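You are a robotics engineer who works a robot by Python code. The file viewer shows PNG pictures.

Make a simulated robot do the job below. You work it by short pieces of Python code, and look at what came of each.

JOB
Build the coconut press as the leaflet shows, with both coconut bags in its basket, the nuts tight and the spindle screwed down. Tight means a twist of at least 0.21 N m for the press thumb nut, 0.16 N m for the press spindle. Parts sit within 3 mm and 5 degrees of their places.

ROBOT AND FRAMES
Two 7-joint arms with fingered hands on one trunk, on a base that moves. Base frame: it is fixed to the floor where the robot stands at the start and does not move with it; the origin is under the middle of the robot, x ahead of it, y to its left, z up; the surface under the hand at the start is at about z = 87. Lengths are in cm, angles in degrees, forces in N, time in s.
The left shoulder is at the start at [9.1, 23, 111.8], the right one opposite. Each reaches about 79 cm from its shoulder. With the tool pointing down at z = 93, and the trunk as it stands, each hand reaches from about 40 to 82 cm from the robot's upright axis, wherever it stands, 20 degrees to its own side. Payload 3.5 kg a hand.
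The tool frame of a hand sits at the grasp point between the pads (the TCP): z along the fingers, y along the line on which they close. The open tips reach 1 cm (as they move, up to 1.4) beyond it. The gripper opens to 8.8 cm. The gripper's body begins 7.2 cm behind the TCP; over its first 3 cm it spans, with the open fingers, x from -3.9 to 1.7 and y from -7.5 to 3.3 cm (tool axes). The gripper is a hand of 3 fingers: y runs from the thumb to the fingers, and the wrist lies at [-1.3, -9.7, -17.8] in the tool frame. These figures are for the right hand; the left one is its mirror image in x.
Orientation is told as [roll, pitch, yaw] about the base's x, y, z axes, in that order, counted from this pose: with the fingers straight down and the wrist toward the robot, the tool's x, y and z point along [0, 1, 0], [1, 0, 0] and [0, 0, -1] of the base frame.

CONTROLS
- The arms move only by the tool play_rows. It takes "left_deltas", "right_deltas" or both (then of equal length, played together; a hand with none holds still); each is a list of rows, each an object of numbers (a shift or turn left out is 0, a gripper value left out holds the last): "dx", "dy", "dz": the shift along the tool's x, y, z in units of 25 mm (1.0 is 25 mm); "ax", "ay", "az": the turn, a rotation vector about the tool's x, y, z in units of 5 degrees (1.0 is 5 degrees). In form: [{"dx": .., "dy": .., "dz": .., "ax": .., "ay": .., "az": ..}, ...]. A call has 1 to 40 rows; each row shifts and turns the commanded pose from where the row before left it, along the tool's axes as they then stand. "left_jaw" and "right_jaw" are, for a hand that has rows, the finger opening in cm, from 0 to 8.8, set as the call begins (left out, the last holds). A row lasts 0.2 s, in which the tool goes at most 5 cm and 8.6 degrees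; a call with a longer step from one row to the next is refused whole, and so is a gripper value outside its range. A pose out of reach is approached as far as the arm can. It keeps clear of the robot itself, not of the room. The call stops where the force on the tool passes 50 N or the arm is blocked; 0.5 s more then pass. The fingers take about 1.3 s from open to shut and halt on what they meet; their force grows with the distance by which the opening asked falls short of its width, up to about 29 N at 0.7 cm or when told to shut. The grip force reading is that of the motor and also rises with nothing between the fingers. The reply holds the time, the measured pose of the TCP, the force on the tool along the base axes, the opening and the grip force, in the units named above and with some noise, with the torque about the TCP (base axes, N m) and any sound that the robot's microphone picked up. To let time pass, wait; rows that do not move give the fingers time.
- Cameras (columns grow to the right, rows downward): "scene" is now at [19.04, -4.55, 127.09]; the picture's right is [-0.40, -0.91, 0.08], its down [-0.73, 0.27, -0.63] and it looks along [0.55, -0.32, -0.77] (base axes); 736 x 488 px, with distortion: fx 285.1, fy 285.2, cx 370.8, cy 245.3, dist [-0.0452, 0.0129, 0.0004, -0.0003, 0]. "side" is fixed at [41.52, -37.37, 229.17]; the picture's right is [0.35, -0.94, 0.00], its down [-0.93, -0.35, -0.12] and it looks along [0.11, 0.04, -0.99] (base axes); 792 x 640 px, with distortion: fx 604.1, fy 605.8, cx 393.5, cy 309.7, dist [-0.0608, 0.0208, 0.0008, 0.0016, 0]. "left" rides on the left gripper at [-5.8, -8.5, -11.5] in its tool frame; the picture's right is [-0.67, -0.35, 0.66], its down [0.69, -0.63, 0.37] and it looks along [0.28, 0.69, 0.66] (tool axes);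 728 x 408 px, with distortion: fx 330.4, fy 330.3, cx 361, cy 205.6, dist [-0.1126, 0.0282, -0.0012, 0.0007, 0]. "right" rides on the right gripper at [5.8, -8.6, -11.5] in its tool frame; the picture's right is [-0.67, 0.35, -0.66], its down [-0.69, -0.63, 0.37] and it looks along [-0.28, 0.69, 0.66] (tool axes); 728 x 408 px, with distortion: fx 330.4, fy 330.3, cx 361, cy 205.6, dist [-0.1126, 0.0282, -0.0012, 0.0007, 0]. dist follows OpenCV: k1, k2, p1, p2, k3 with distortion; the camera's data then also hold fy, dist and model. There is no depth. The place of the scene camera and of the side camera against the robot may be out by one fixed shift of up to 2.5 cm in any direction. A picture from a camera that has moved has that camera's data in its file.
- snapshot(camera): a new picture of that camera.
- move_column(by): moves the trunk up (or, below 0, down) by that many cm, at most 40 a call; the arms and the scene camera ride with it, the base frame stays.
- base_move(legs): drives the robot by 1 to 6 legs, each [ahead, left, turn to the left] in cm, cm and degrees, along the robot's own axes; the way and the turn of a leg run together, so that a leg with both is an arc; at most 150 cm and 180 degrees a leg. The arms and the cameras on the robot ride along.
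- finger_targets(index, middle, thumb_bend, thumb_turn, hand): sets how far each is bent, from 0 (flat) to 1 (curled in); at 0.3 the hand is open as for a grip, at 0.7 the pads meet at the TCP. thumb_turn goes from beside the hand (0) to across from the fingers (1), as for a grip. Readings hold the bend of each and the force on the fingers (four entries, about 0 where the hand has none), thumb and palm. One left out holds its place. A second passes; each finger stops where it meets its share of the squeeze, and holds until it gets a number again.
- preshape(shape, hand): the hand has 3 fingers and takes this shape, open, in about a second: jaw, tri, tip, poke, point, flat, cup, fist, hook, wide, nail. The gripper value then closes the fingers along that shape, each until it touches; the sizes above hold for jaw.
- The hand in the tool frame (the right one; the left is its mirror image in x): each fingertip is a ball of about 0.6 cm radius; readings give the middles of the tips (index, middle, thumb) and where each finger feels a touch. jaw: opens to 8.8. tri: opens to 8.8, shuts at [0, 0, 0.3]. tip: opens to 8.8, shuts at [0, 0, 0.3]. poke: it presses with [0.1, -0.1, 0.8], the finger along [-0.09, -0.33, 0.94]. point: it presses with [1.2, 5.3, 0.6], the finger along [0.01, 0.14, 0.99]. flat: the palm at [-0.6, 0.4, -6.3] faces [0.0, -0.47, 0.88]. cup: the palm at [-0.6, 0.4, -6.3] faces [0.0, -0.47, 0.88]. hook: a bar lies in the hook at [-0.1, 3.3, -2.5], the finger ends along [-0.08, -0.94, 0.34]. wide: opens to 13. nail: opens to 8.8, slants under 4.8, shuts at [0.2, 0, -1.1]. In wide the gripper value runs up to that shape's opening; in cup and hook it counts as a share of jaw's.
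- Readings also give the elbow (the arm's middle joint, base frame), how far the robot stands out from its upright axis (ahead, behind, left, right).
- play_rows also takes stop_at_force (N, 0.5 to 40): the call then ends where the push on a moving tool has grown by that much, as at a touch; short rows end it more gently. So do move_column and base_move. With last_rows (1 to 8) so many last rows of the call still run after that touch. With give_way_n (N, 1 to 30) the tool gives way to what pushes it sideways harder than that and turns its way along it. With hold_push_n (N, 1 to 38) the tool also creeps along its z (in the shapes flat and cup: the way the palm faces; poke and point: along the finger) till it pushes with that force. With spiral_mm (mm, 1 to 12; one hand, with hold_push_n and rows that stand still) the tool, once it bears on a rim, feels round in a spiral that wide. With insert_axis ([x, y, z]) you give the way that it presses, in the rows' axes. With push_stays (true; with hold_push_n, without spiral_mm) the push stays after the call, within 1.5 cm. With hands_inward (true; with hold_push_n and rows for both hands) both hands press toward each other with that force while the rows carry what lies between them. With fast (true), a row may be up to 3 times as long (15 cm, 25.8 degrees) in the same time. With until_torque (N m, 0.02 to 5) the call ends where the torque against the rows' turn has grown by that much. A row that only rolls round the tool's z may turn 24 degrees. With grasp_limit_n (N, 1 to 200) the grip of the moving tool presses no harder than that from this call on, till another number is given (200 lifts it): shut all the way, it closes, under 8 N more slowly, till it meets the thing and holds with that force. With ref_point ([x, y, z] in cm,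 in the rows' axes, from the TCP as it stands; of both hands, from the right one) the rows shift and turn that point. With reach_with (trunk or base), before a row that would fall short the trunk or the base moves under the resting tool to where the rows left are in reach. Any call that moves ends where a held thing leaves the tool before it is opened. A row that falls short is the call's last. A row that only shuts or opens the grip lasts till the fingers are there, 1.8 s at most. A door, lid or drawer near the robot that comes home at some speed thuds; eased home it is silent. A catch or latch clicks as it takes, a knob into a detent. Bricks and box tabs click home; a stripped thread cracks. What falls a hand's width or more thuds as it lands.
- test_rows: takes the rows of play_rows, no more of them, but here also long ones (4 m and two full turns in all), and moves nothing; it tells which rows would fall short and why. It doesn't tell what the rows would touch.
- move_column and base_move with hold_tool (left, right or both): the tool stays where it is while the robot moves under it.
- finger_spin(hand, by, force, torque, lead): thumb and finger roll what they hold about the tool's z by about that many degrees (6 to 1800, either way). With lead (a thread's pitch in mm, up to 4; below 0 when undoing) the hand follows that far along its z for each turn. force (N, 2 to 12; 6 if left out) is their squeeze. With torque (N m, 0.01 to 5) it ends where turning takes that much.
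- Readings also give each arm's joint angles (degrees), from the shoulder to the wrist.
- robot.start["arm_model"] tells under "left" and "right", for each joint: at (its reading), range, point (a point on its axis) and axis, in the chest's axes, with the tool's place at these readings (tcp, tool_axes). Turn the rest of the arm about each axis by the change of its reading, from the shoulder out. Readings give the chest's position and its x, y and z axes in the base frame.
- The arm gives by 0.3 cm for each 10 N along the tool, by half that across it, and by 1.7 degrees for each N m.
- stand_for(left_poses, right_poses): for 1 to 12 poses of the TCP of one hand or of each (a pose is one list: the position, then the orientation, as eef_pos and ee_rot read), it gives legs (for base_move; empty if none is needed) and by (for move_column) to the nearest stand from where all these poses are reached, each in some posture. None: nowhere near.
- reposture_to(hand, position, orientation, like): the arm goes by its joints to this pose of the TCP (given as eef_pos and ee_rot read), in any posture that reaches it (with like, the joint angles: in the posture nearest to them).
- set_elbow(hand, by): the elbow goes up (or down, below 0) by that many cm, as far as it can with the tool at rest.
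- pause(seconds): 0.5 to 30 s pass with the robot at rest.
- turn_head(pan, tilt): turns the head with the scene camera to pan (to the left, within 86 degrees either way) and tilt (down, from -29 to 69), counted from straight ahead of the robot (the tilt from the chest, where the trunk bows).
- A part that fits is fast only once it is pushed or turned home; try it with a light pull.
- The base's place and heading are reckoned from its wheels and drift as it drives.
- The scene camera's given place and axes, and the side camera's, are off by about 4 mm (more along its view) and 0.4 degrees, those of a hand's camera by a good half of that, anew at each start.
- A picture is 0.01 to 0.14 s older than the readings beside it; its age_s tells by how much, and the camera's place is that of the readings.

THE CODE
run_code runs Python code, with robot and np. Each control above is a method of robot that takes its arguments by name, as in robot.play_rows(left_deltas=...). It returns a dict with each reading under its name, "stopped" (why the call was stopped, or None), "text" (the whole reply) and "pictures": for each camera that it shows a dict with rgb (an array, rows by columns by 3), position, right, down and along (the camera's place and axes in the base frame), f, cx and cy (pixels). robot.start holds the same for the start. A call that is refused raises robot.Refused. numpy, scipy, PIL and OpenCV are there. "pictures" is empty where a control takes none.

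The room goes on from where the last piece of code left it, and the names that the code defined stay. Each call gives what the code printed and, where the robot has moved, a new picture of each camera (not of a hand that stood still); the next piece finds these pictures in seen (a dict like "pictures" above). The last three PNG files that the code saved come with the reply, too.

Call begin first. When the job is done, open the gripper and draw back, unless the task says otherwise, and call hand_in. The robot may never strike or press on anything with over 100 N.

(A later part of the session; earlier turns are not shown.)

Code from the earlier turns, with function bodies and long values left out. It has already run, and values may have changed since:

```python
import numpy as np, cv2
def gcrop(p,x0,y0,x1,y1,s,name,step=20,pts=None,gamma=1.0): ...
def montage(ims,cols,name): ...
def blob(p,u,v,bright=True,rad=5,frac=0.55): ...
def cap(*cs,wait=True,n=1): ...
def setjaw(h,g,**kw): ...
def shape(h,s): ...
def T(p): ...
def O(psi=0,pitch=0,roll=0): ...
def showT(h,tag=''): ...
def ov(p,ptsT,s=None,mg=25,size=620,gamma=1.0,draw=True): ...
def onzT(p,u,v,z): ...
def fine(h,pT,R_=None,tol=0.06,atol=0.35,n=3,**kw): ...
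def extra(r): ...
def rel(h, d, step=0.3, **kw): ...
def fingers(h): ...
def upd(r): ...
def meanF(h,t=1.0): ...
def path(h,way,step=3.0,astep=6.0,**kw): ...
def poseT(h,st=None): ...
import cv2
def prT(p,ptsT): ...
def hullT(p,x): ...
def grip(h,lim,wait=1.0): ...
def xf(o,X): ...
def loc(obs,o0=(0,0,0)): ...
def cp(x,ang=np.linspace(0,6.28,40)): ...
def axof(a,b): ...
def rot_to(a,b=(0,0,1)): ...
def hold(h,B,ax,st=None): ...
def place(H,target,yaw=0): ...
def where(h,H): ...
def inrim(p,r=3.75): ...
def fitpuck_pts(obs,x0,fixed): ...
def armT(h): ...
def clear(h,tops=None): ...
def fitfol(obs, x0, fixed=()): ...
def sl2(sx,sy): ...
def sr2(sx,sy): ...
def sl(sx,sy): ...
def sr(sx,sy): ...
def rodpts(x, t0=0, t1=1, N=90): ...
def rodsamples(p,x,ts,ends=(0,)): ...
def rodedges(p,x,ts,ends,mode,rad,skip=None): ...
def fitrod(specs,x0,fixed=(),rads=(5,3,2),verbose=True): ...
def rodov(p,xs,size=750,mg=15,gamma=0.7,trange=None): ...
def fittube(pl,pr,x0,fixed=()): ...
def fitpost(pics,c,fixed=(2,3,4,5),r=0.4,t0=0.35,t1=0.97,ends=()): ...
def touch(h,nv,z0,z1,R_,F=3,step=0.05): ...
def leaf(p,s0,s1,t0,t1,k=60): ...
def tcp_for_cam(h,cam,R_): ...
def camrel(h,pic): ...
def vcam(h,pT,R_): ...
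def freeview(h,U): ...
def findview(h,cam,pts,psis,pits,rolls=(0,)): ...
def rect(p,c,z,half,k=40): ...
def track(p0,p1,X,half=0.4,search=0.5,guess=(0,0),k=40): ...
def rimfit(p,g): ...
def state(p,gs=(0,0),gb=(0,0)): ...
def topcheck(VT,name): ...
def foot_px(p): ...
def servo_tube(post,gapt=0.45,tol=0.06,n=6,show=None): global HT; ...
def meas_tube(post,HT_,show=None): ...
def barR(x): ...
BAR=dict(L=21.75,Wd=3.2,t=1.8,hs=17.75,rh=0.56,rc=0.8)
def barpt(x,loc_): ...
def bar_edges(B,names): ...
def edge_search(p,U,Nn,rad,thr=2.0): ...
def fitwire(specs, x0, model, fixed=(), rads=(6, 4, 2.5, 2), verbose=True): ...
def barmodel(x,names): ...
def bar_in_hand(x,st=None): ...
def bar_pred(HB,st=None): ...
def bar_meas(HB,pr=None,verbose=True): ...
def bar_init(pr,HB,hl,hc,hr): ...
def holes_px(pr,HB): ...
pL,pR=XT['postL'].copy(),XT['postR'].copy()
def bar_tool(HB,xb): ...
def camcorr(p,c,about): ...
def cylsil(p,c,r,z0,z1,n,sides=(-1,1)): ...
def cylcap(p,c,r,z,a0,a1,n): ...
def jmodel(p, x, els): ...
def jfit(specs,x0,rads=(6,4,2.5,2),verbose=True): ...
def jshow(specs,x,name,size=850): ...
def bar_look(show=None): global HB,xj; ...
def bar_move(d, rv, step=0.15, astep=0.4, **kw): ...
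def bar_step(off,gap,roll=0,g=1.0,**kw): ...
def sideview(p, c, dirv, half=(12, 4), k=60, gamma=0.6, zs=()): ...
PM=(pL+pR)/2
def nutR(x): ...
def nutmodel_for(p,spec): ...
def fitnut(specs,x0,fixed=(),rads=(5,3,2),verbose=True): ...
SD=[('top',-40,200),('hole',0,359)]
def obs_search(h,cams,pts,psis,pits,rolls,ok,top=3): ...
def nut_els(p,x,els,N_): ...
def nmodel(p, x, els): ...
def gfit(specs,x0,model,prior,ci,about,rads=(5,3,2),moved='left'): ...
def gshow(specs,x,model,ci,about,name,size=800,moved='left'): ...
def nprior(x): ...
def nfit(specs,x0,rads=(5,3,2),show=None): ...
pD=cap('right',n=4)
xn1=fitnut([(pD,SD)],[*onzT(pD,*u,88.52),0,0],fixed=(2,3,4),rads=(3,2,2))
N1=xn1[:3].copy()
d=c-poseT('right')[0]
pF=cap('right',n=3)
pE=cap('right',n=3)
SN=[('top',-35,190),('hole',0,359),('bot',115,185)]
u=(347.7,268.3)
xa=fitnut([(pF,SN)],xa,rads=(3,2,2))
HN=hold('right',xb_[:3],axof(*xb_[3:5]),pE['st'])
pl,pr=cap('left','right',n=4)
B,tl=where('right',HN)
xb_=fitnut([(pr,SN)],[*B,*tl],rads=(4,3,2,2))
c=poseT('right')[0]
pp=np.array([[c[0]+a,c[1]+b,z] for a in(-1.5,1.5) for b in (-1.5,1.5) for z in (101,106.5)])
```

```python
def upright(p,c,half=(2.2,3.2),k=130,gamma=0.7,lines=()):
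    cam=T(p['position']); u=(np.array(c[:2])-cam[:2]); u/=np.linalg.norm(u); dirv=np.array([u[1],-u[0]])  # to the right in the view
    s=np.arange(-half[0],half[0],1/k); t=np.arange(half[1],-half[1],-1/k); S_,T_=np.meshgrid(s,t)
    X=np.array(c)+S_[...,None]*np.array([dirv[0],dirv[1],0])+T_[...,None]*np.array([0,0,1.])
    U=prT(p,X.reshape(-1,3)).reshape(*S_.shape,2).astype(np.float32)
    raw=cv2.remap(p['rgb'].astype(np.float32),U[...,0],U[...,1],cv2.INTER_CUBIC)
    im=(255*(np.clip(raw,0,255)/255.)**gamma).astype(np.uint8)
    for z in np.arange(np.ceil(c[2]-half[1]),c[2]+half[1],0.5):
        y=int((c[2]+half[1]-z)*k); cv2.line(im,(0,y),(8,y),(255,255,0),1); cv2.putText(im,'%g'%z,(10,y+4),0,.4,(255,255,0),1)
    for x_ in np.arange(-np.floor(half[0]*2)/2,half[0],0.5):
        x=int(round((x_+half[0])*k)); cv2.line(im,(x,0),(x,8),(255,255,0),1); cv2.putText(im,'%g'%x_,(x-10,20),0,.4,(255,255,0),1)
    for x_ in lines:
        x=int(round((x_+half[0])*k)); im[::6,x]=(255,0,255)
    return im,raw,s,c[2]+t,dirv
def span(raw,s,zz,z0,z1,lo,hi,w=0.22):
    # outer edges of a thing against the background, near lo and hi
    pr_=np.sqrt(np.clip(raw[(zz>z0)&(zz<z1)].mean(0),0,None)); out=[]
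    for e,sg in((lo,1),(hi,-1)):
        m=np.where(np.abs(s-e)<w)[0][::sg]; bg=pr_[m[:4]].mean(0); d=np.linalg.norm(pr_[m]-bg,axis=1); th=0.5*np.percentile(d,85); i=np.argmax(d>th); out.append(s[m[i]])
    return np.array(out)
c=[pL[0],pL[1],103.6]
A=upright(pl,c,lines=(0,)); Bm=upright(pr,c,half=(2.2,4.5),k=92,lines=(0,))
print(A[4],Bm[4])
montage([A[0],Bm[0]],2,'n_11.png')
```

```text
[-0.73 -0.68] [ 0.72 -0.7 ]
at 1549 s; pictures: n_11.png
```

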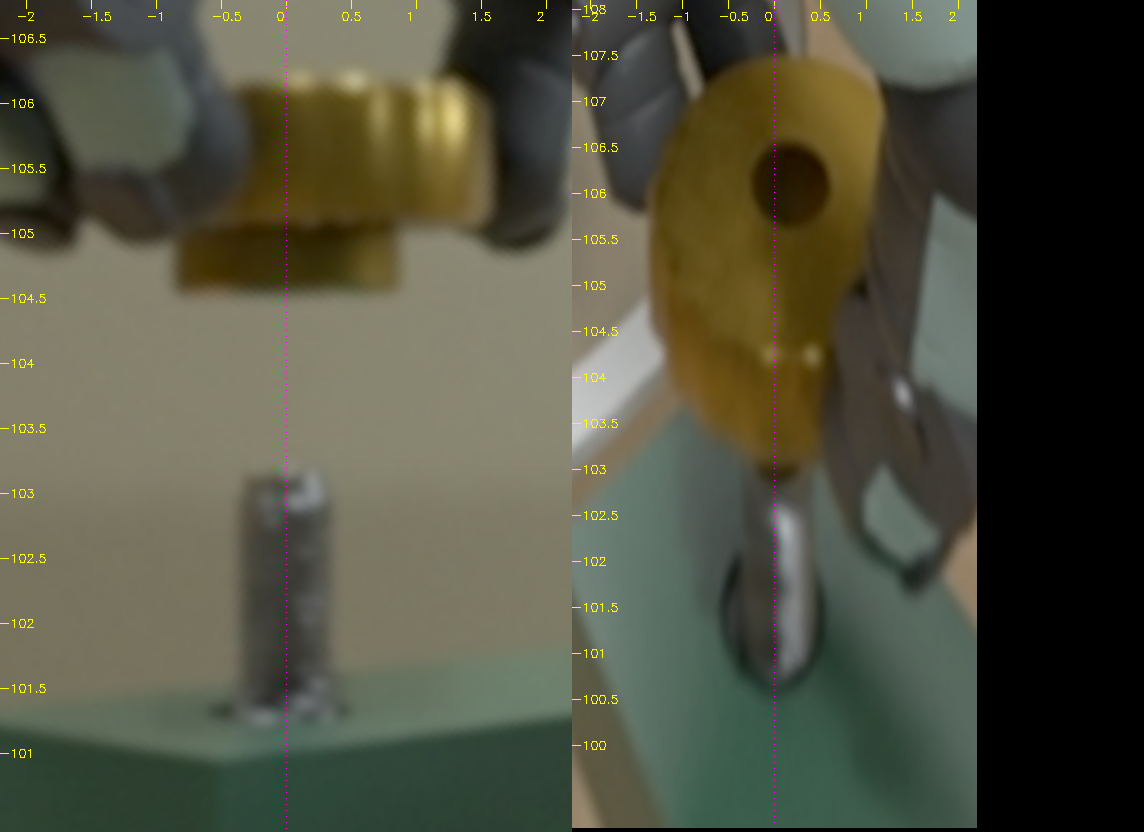

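```python
def nut_view(c,name,h2='left'):
    pl,pr=cap('left','right',n=4)
    A=upright(pl,[c[0],c[1],103.4],half=(2.2,2.8),k=140,lines=(0,)); Bm=upright(pr,[c[0],c[1],103.6],half=(2.2,4.2),k=93,lines=(0,))
    montage([A[0],Bm[0]],2,name); return pl,pr,A,Bm
def hole_c(Bm,z):
    im,raw,s,zz,dv=Bm; g=raw.mean(2); S_,Z_=np.meshgrid(s,zz); c=np.array([0,z])
    for k in range(3):
        m=(S_-c[0])**2+(Z_-c[1])**2<0.68**2; lo=np.percentile(g[m],10); hi=np.percentile(g[m],75); mm=m&(g<(lo+hi)/2); c=np.array([S_[mm].mean(),Z_[mm].mean()])
    return c
rel('right',(-0.1,0.1,-0.3),step=0.08)
pl,pr,A,Bm=nut_view(pL,'n_12.png'); z=poseT('right')[0][2]
print('left hub',span(A[1],A[2],A[3],z-1.35,z-1.1,-0.87,0.87),'post',span(A[1],A[2],A[3],102,102.8,-0.37,0.37))
print('right hole',hole_c(Bm,z+0.1),'post',span(Bm[1],Bm[2],Bm[3],102.0,102.4,-0.35,0.42))
```

```text
right T [ 53.58  23.98 105.88] rot [ 0.   0.  79.8] F [-0.7  0.3 -0.7] Tq [-0.01 -0.    0.04] gap 2.32 gf 10.4 elb [ 34.  -5. 112.] stop None
left hub [-0.86  0.85] post [-0.34  0.32]
right hole [  0.21 105.96] post [-0.35  0.37]
at 1551 s; pictures: scene, side, n_12.png
```

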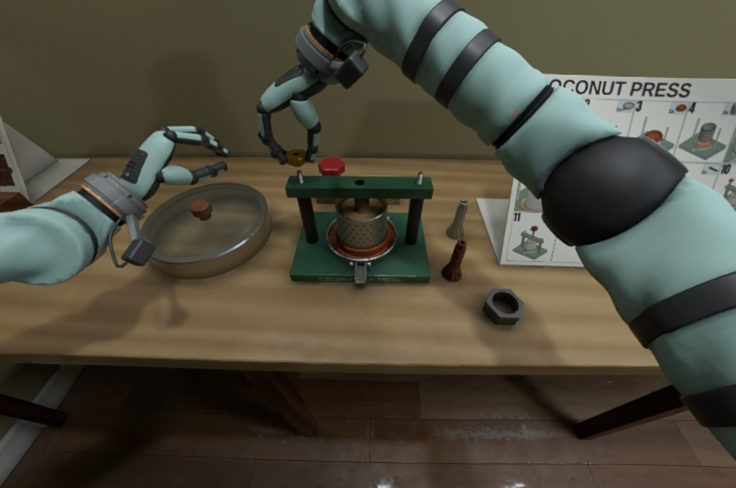

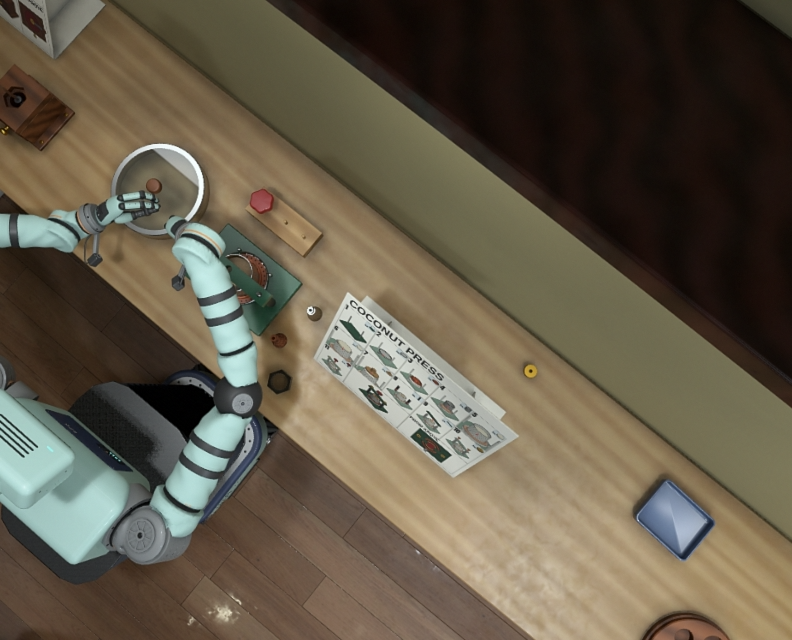

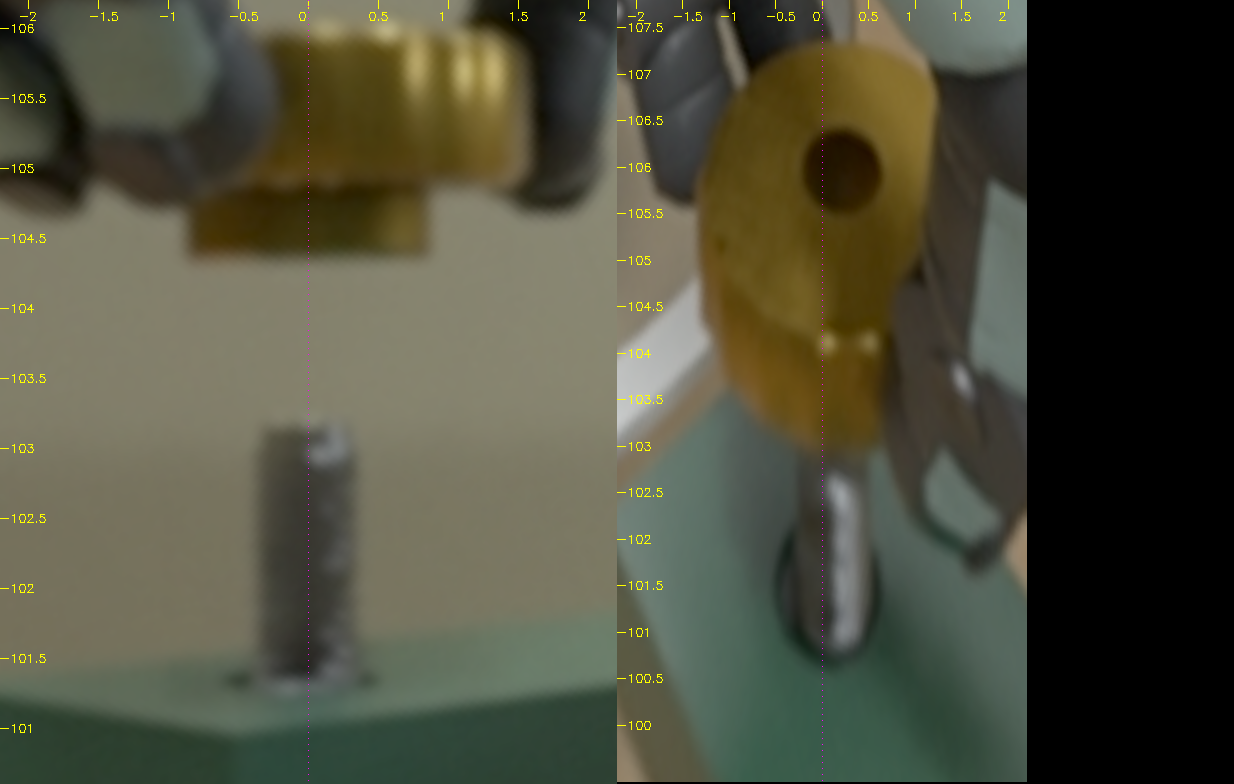

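```python
rel('right',(-0.055,0.055,-0.95),step=0.08)
pl,pr,A,Bm=nut_view(pL,'n_13.png'); z=poseT('right')[0][2]
print('left hub',span(A[1],A[2],A[3],z-1.35,z-1.1,-0.87,0.87),'post',span(A[1],A[2],A[3],102,102.8,-0.37,0.37))
print('right hole',hole_c(Bm,z+0.1))
```

```text
right T [ 53.51  23.92 104.88] rot [ 0.   0.  79.8] F [-0.4 -0.3 -0.8] Tq [ 0.01  0.01 -0.02] gap 2.32 gf 9.7 elb [ 34.  -5. 112.] stop None
left hub [-0.75  0.97] post [-0.35  0.32]
right hole [ -0.03 104.84]
at 1554 s; pictures: scene, right, side, n_13.png
```

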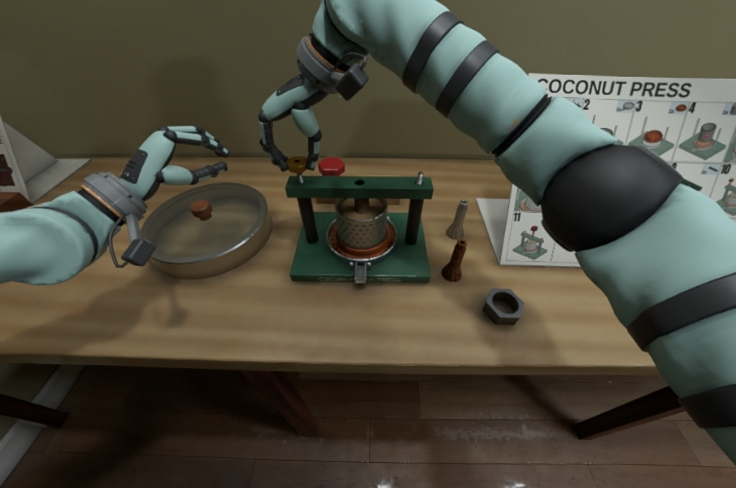

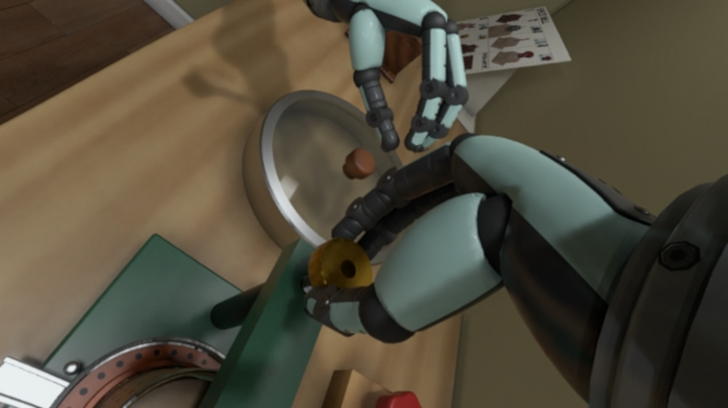

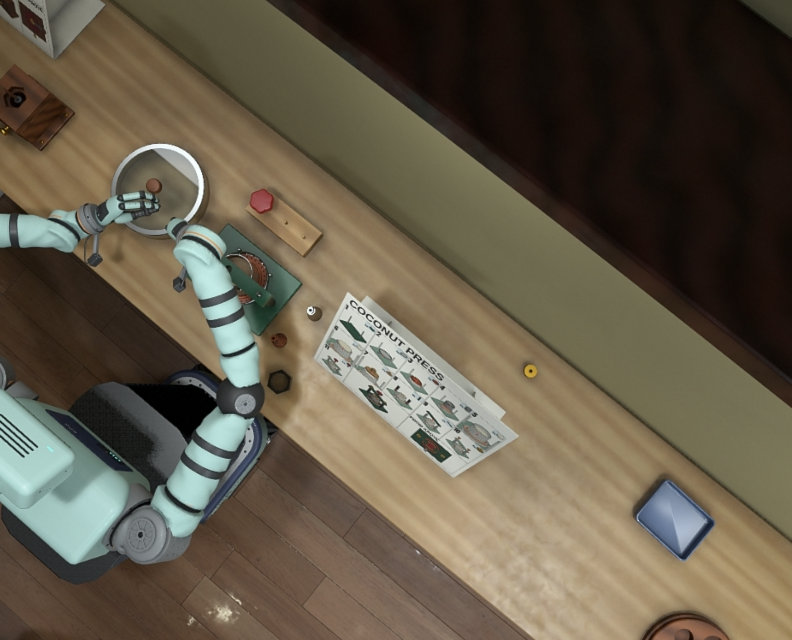

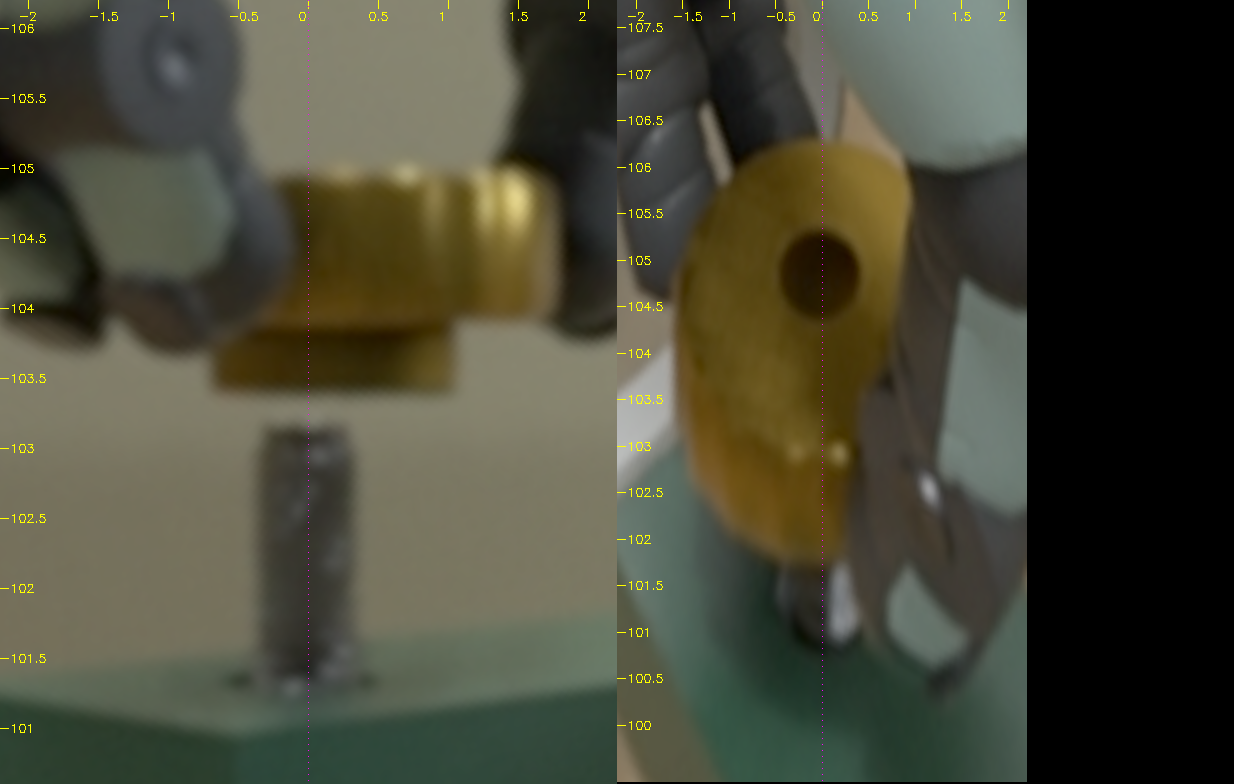

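```python
def yellow_span(A,z0,z1):
    im,raw,s,zz,dv=A; pr_=np.clip(raw[(zz>z0)&(zz<z1)].mean(0),1,None); y=np.log(pr_[:,0]/pr_[:,2])
    m=np.where((y>0.5*(np.percentile(y[np.abs(s)<0.4],50)+0.25))&(np.abs(s)<1.45))[0]
    return span(raw,s,zz,z0,z1,s[m[0]],s[m[-1]],w=0.25)
def hub_bottom(A):
    im,raw,s,zz,dv=A; pr_=np.clip(raw[:,(np.abs(s)>0.45)&(np.abs(s)<0.62)].mean(1),1,None); y=np.log(pr_[:,0]/pr_[:,2])
    m=np.where((y>0.7)&(zz>101.3))[0]; return zz[m[-1]]
BARX=np.array([PM[0],PM[1],101.42,0,0,-4.33])
NB={'L':[('tf',0.02,0.4),('bf',0.02,0.4),'tl','vfl',('tb',0.2,0.4)]}
def nut_meas(side,name=None,pc=0.0):
    c=pL if side=='L' else pR
    pl,pr=cap('left','right',n=3)
    A=upright(pl,[c[0],c[1],103.4],half=(2.2,2.8),k=140,lines=(0,)); Bm=upright(pr,[c[0],c[1],103.6],half=(2.2,4.2),k=93,lines=(0,))
    zb=hub_bottom(A); hs=yellow_span(A,zb+0.08,zb+0.3); ps=span(A[1],A[2],A[3],101.9,min(102.8,zb-0.1),-0.36,0.34,w=0.28)
    xb=fitwire([(pr,NB[side])],BARX,barmodel,fixed=(2,3,4),rads=(7,4,2),verbose=False)
    hb=barpt(xb,[0,BAR['hs']/2*(1 if side=='L' else -1),0]); hb=(hb[:2]-c[:2])@Bm[4]
    hc=hole_c(Bm,zb+1.5)
    o=np.array([hs.mean()-ps.mean(),hc[0]-hb-pc]); d=np.linalg.solve(np.array([A[4],Bm[4]]),o)
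    print('zb',round(zb,2),'hub',hs.round(2),'post',ps.round(2),'| hole',hc.round(2),'barhole',round(hb,2),'| o',o.round(2),'d',d.round(2))
    if name: montage([A[0],Bm[0]],2,name)
    return d,zb
d,zb=nut_meas('L',pc=0.06)
for k in range(4):
    if np.linalg.norm(d)<0.05: break
    rel('right',(-d[0]*0.85,-d[1]*0.85,0),step=0.08); d,zb=nut_meas('L',pc=0.06)
d,zb=nut_meas('L','n_14.png',pc=0.06)
```

```text
zb 103.41 hub [-0.69  0.97] post [-0.34  0.31] | hole [ -0.02 104.86] barhole -0.03 | o [ 0.16 -0.05] d [-0.15 -0.07]
 right T [ 53.72  23.96 104.94] rot [ 0.1  0.  79.8] F [-0.7 -1.  -1.3] Tq [-0.    0.01 -0.03] gap 2.32 gf 9.5 elb [ 34.  -5. 112.] stop None
zb 103.39 hub [-0.85  0.81] post [-0.34  0.3 ] | hole [  0.13 104.94] barhole 0.03 | o [0.   0.03] d [ 0.02 -0.03]
zb 103.41 hub [-0.86  0.77] post [-0.35  0.3 ] | hole [  0.18 104.98] barhole 0.0 | o [-0.02  0.11] d [ 0.09 -0.07]
at 1556 s; pictures: scene, side, n_14.png
```

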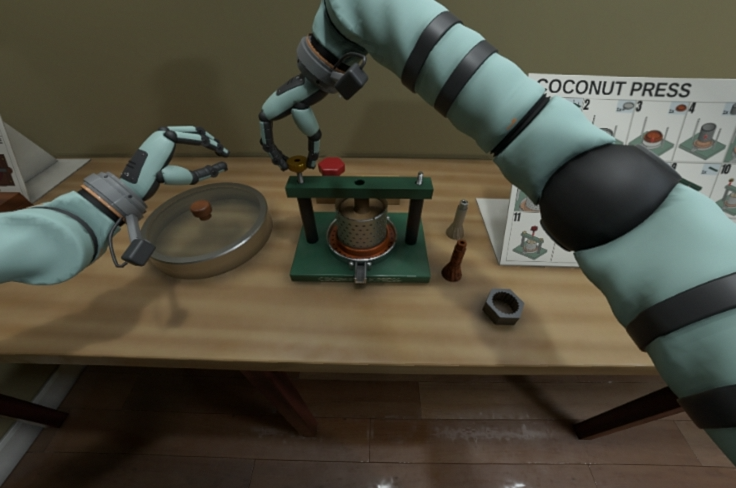

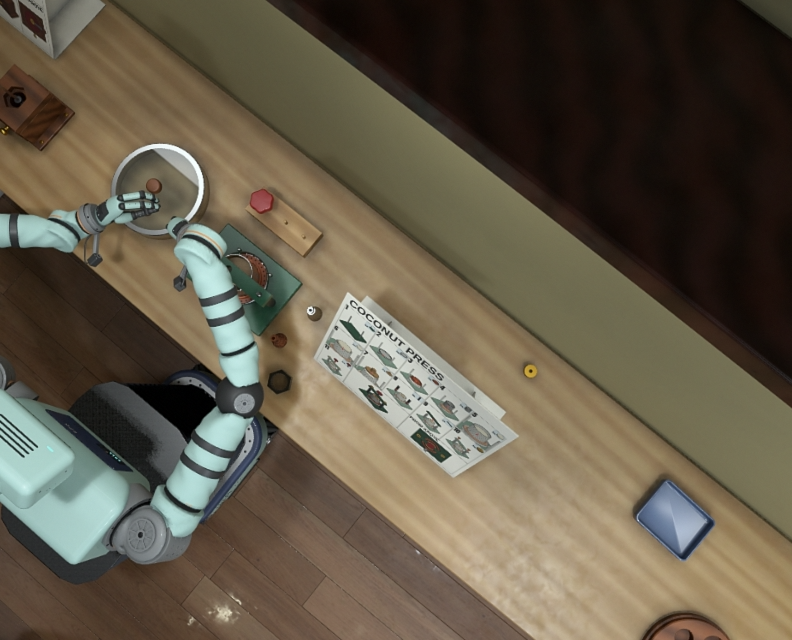

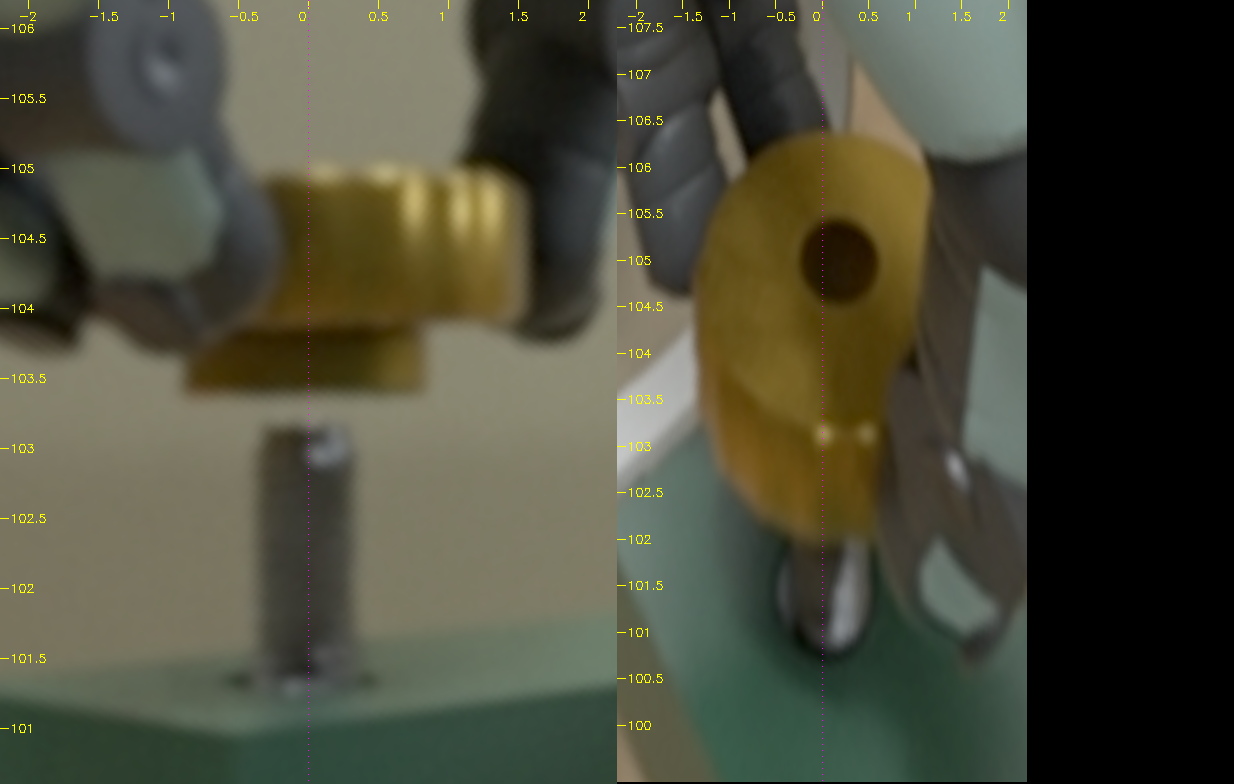

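```python
rel('right',(-0.05,0.04,-0.12),step=0.04); d,zb=nut_meas('L',pc=0.06)
r=rel('right',(-d[0]*0.5,-d[1]*0.5,-0.7),step=0.03,stop_at_force=3); print(meanF('right'))
d,zb=nut_meas('L','n_15.png',pc=0.06); fingers('right')
```

```text
right T [ 53.61  24.08 104.83] rot [ 0.   0.  79.8] F [-0.9 -0.1 -1. ] Tq [ 0.05 -0.    0.  ] gap 2.35 gf 9.6 elb [ 34.  -5. 112.] stop None
zb 103.32 hub [-0.85  0.81] post [-0.35  0.3 ] | hole [  0.12 104.89] barhole 0.03 | o [0.   0.03] d [ 0.02 -0.03]
 right T [ 53.61  24.12 104.11] rot [ 0.   0.  79.8] F [ 0.6 -2.  -0.5] Tq [-0.03 -0.02  0.  ] gap 2.31 gf 10.3 elb [ 34.  -5. 111.] stop None
(array([ 1.32, -2.09, -1.4 ]), array([-0.  , -0.02,  0.  ]))
zb 102.51 hub [-0.89  0.77] post [-0.34  0.31] | hole [ -0.08 104.34] barhole -0.1 | o [-0.04 -0.05] d [-0.    0.06]
   gap 2.3 gf 10.2 ff [3.1, 4.4, 0.1, 0.0, 10.0, 0.1] tips [[0.78, 1.38, 0.31], [-0.67, 1.58, 0.36], [-0.06, -2.07, 0.22]] touch [[0.63, 1.06, 0.3], [-0.66, 1.21, 0.25], [0.03, -1.66, 0.17]]
at 1565 s; pictures: scene, right, side, n_15.png
```

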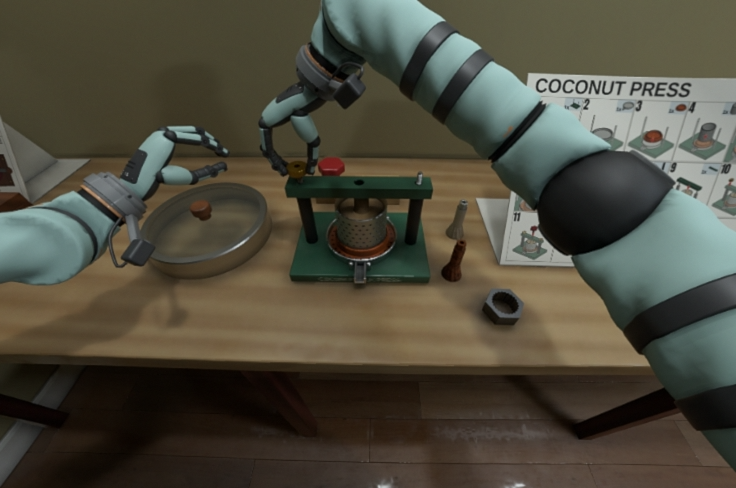

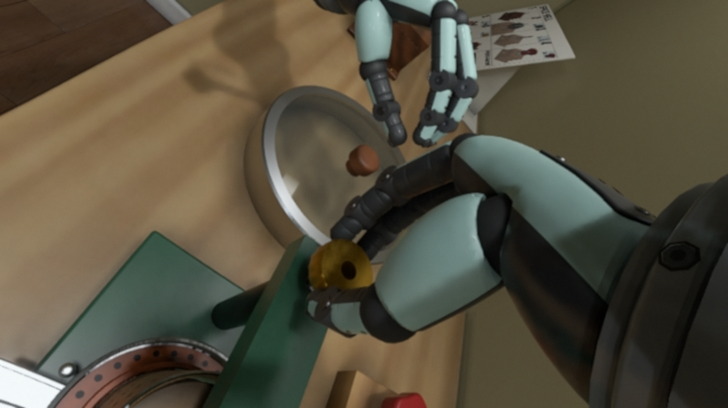

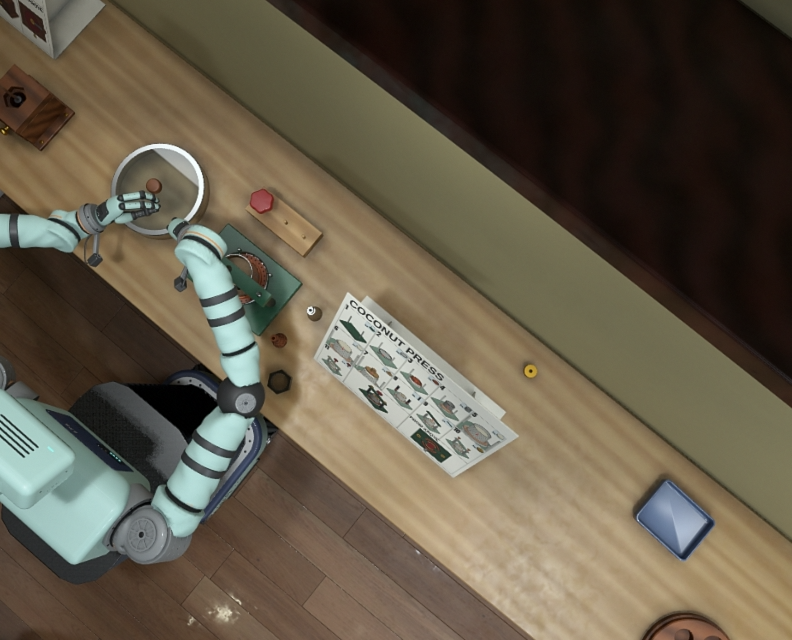

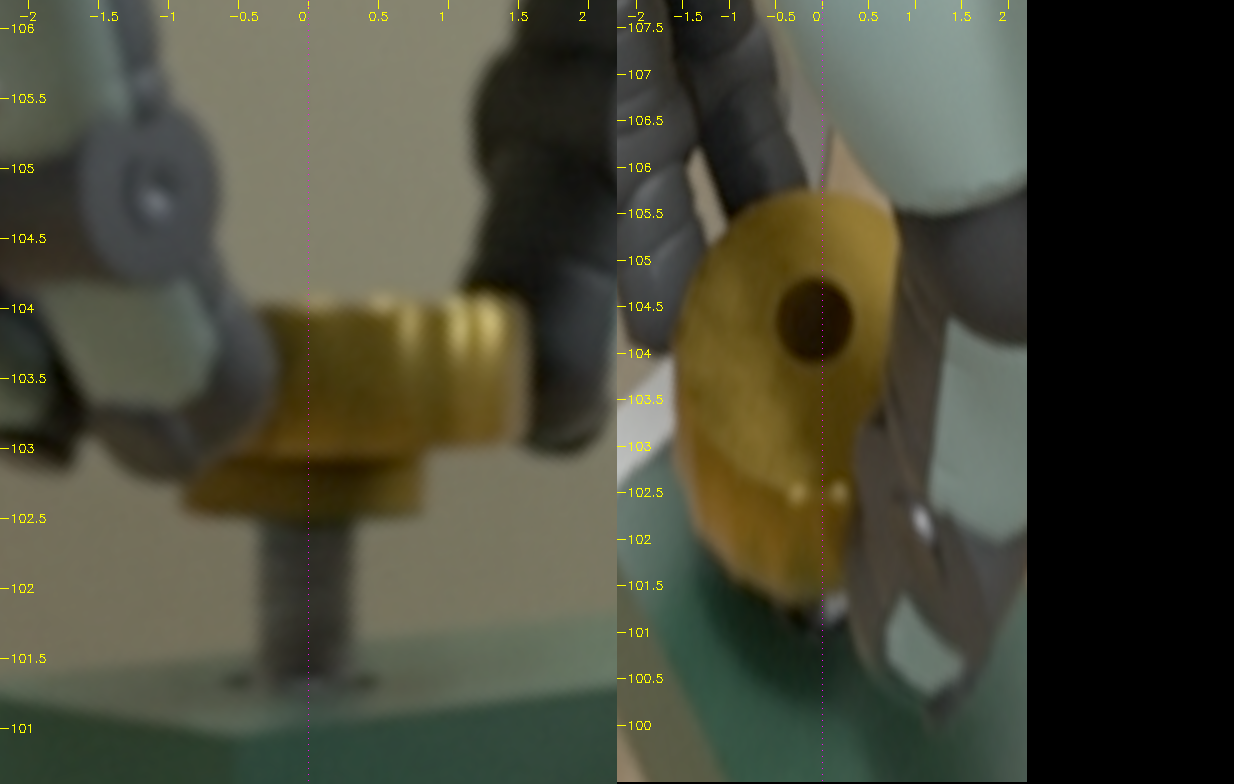

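```python
r=rel('right',(0.04,-0.06,-0.8),step=0.03,stop_at_force=3.5); print(meanF('right'))
d,zb=nut_meas('L','n_16.png',pc=0.06); fingers('right')
```

```text
right T [ 53.72  23.91 103.47] rot [ 0.  -0.1 79.8] F [ 1.6 -2.9  0.8] Tq [-0.03  0.01  0.05] gap 2.24 gf 10.0 elb [ 34.  -5. 111.] stop None
(array([ 0.71, -3.13,  1.7 ]), array([-0.02,  0.02,  0.03]))
code231:17: RuntimeWarning: Mean of empty slice.
  pr_=np.sqrt(np.clip(raw[(zz>z0)&(zz<z1)].mean(0),0,None)); out=[]
numpy/_core/_methods.py:136: RuntimeWarning: invalid value encountered in divide
  ret = um.true_divide(
zb 101.81 hub [-0.69  0.78] post [-0.64  0.61] | hole [  0.02 103.61] barhole 0.01 | o [ 0.06 -0.05] d [-0.07 -0.01]
   gap 2.23 gf 9.8 ff [3.3, 4.5, 0.0, 0.0, 10.3, 0.1] tips [[0.64, 1.39, 0.41], [-0.67, 1.58, 0.36], [0.1, -2.14, 0.24]] touch [[0.58, 0.93, 0.32], [-0.58, 1.21, 0.36], [-0.15, -1.67, 0.22]]
at 1572 s; pictures: scene, right, side, n_16.png
```

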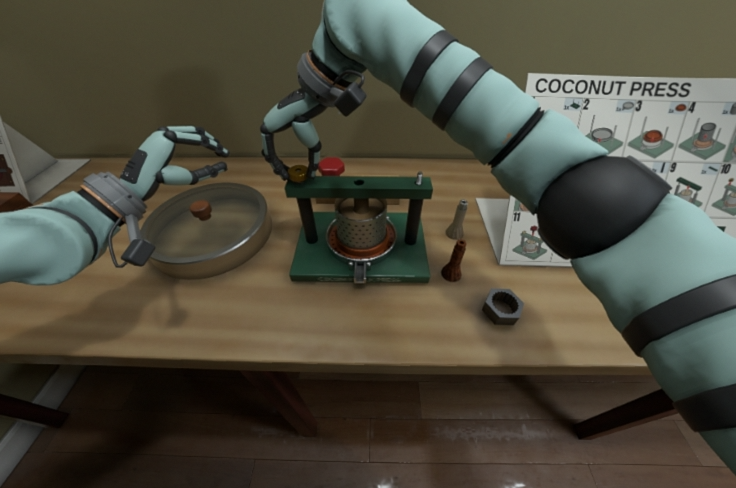

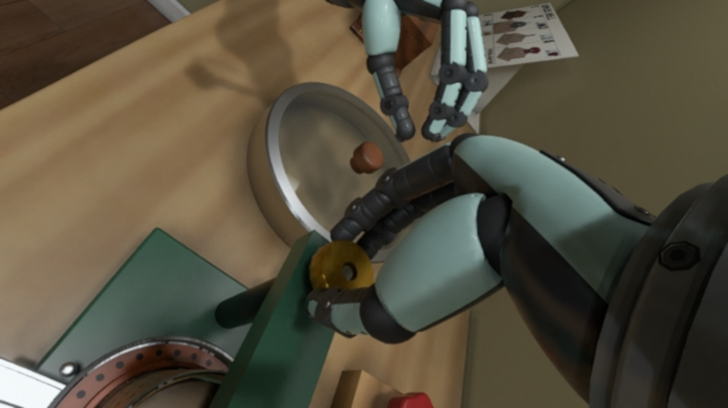

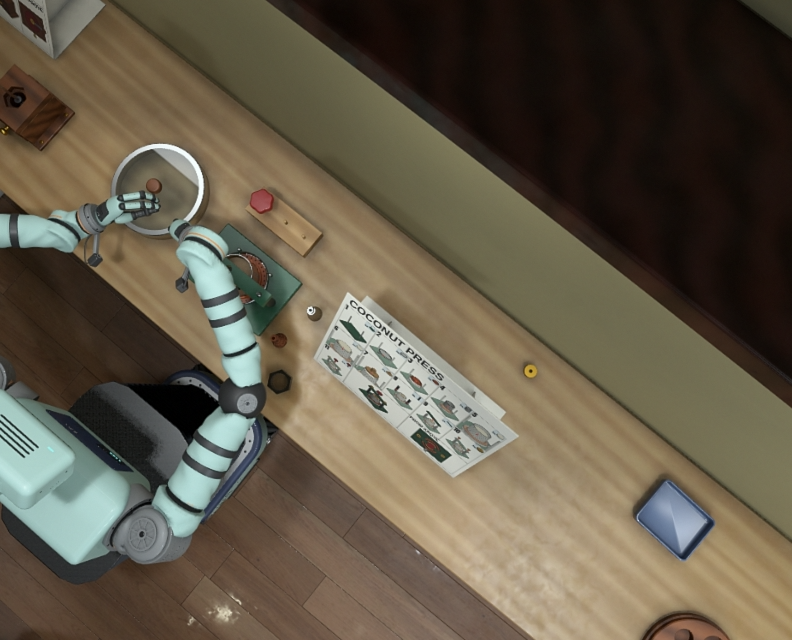

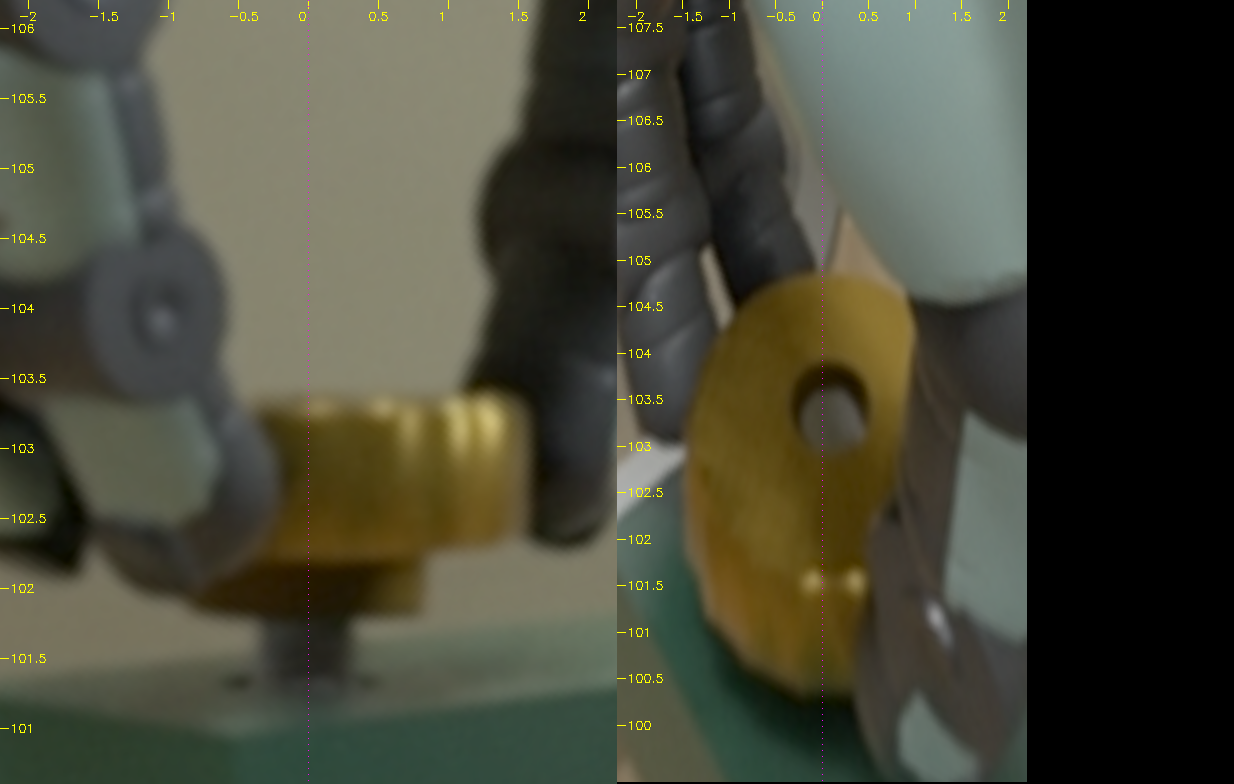

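```python
def nut_z(side,name=None,c=None):
    c=(pL if side=='L' else pR) if c is None else c
    pl=cap('left',n=3); A=upright(pl,[c[0],c[1],102.6],half=(2.4,2.0),k=160,lines=(0,))
    if name: montage([A[0]],1,name)
    try: zb=hub_bottom(A)
    except Exception: zb=np.nan
    print('hub bottom',round(zb,2)); return zb,A
rel('right',(0.02,-0.12,0),step=0.05); print(meanF('right'))
r=rel('right',(0,0,-0.35),step=0.025,stop_at_force=4); print(meanF('right'))
zb,A=nut_z('L','n_17.png'); fingers('right')
```

```text
right T [ 53.7   23.87 103.46] rot [ 0.  -0.1 79.8] F [ 2.3 -0.1  2.5] Tq [ 0.04  0.01 -0.01] gap 2.25 gf 10.1 elb [ 34.  -5. 111.] stop None
(array([1.96, 0.43, 1.1 ]), array([ 0.04, -0.01, -0.02]))
  >> stopped in row 12 (right hand): the force on the tool changed by as much as was asked; the commanded pose now lies on the row's line, as far along as the tool got
 right T [ 53.66  24.01 103.42] rot [ 0.  -0.1 79.8] F [ 1.1 -1.2  1.9] Tq [ 0.01 -0.04  0.02] gap 2.26 gf 10.4 elb [ 34.  -5. 111.] stop stopped in row 12 (right hand): the force on the tool changed by as much as was asked; the commanded pose now lies on the row's line, as far along as the tool got
(array([ 2.75, -0.99,  1.9 ]), array([0.02, 0.03, 0.04]))
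hub bottom 101.82
   gap 2.32 gf 9.7 ff [4.6, 5.4, 0.0, 0.0, 9.1, 0.0] tips [[0.72, 1.42, 0.31], [-0.67, 1.58, 0.36], [0.09, -2.09, 0.21]] touch [[0.66, 1.04, 0.26], [-0.59, 1.21, 0.33], [0.05, -1.73, 0.24]]
at 1578 s; pictures: scene, side, n_17.png
```

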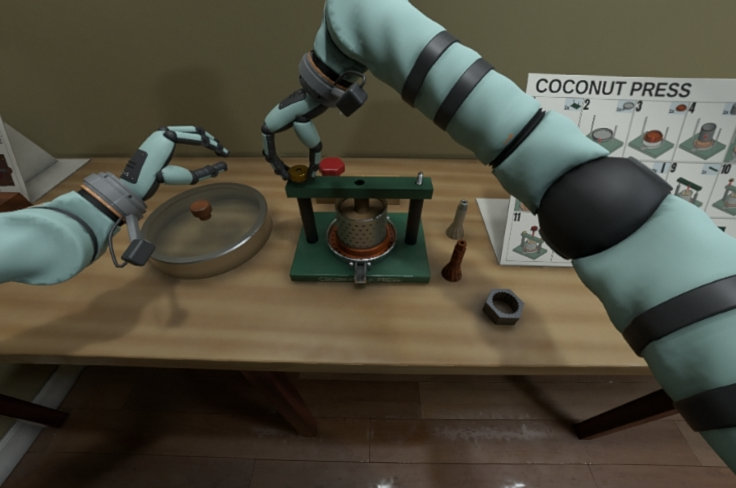

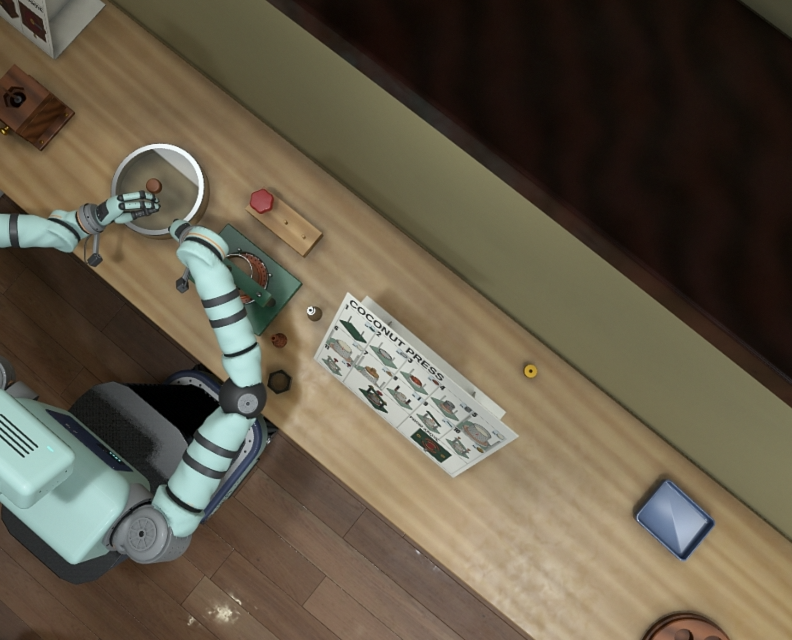

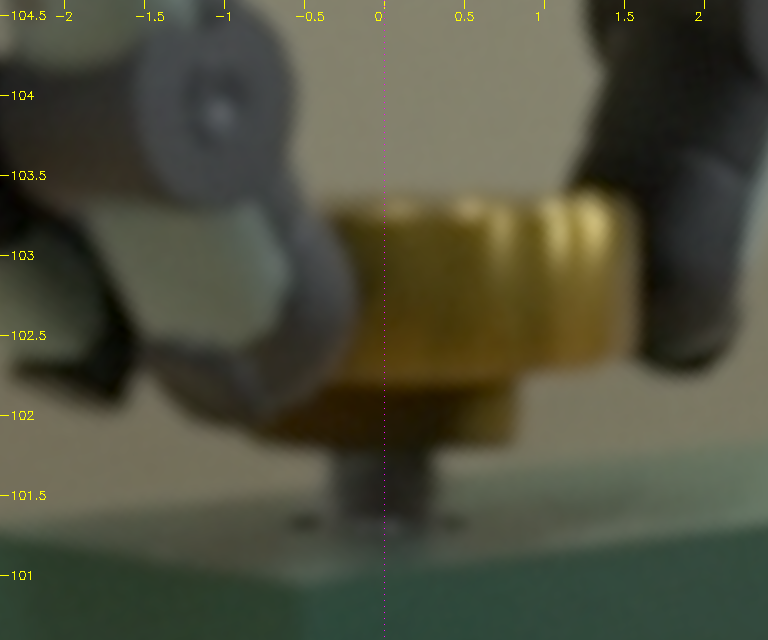

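```python
rel('right',(0.1,0,0),step=0.05); print(meanF('right'))
r=upd(robot.play_rows(right_deltas=[dict(az=0.6)]*27,ref_point=[0,-0.22,0],hold_push_n=2.5,until_torque=0.15)); extra(r); showT('right'); print(meanF('right'))
zb,A=nut_z('L','n_18.png'); fingers('right')
```

```text
right T [ 53.72  24.02 103.37] rot [-0.1 -0.1 79.9] F [-0.  -0.5  2.4] Tq [ 0.01 -0.01  0.02] gap 2.32 gf 10.2 elb [ 34.  -5. 111.] stop None
(array([-0.23, -1.23,  0.6 ]), array([ 0.02, -0.  ,  0.03]))
 right T [ 53.9   23.96 103.21] rot [ 0.1 -0.2 -1.1] F [3.1 3.8 3.6] Tq [ 0.02 -0.03  0.03] gap 2.29 gf 9.8 elb [ 34.  -4. 117.] stop None
(array([3.49, 2.83, 2.8 ]), array([-0.  , -0.02,  0.05]))
hub bottom 101.79
   gap 2.29 gf 10.1 ff [5.9, 6.4, 0.1, 0.1, 9.2, 0.1] tips [[0.72, 1.61, 0.38], [-0.63, 1.69, 0.4], [-0.01, -1.96, 0.21]] touch [[0.53, 1.23, 0.36], [-0.56, 1.42, 0.34], [-0.02, -1.62, 0.2]]
at 1587 s; pictures: scene, right, side, n_18.png
```

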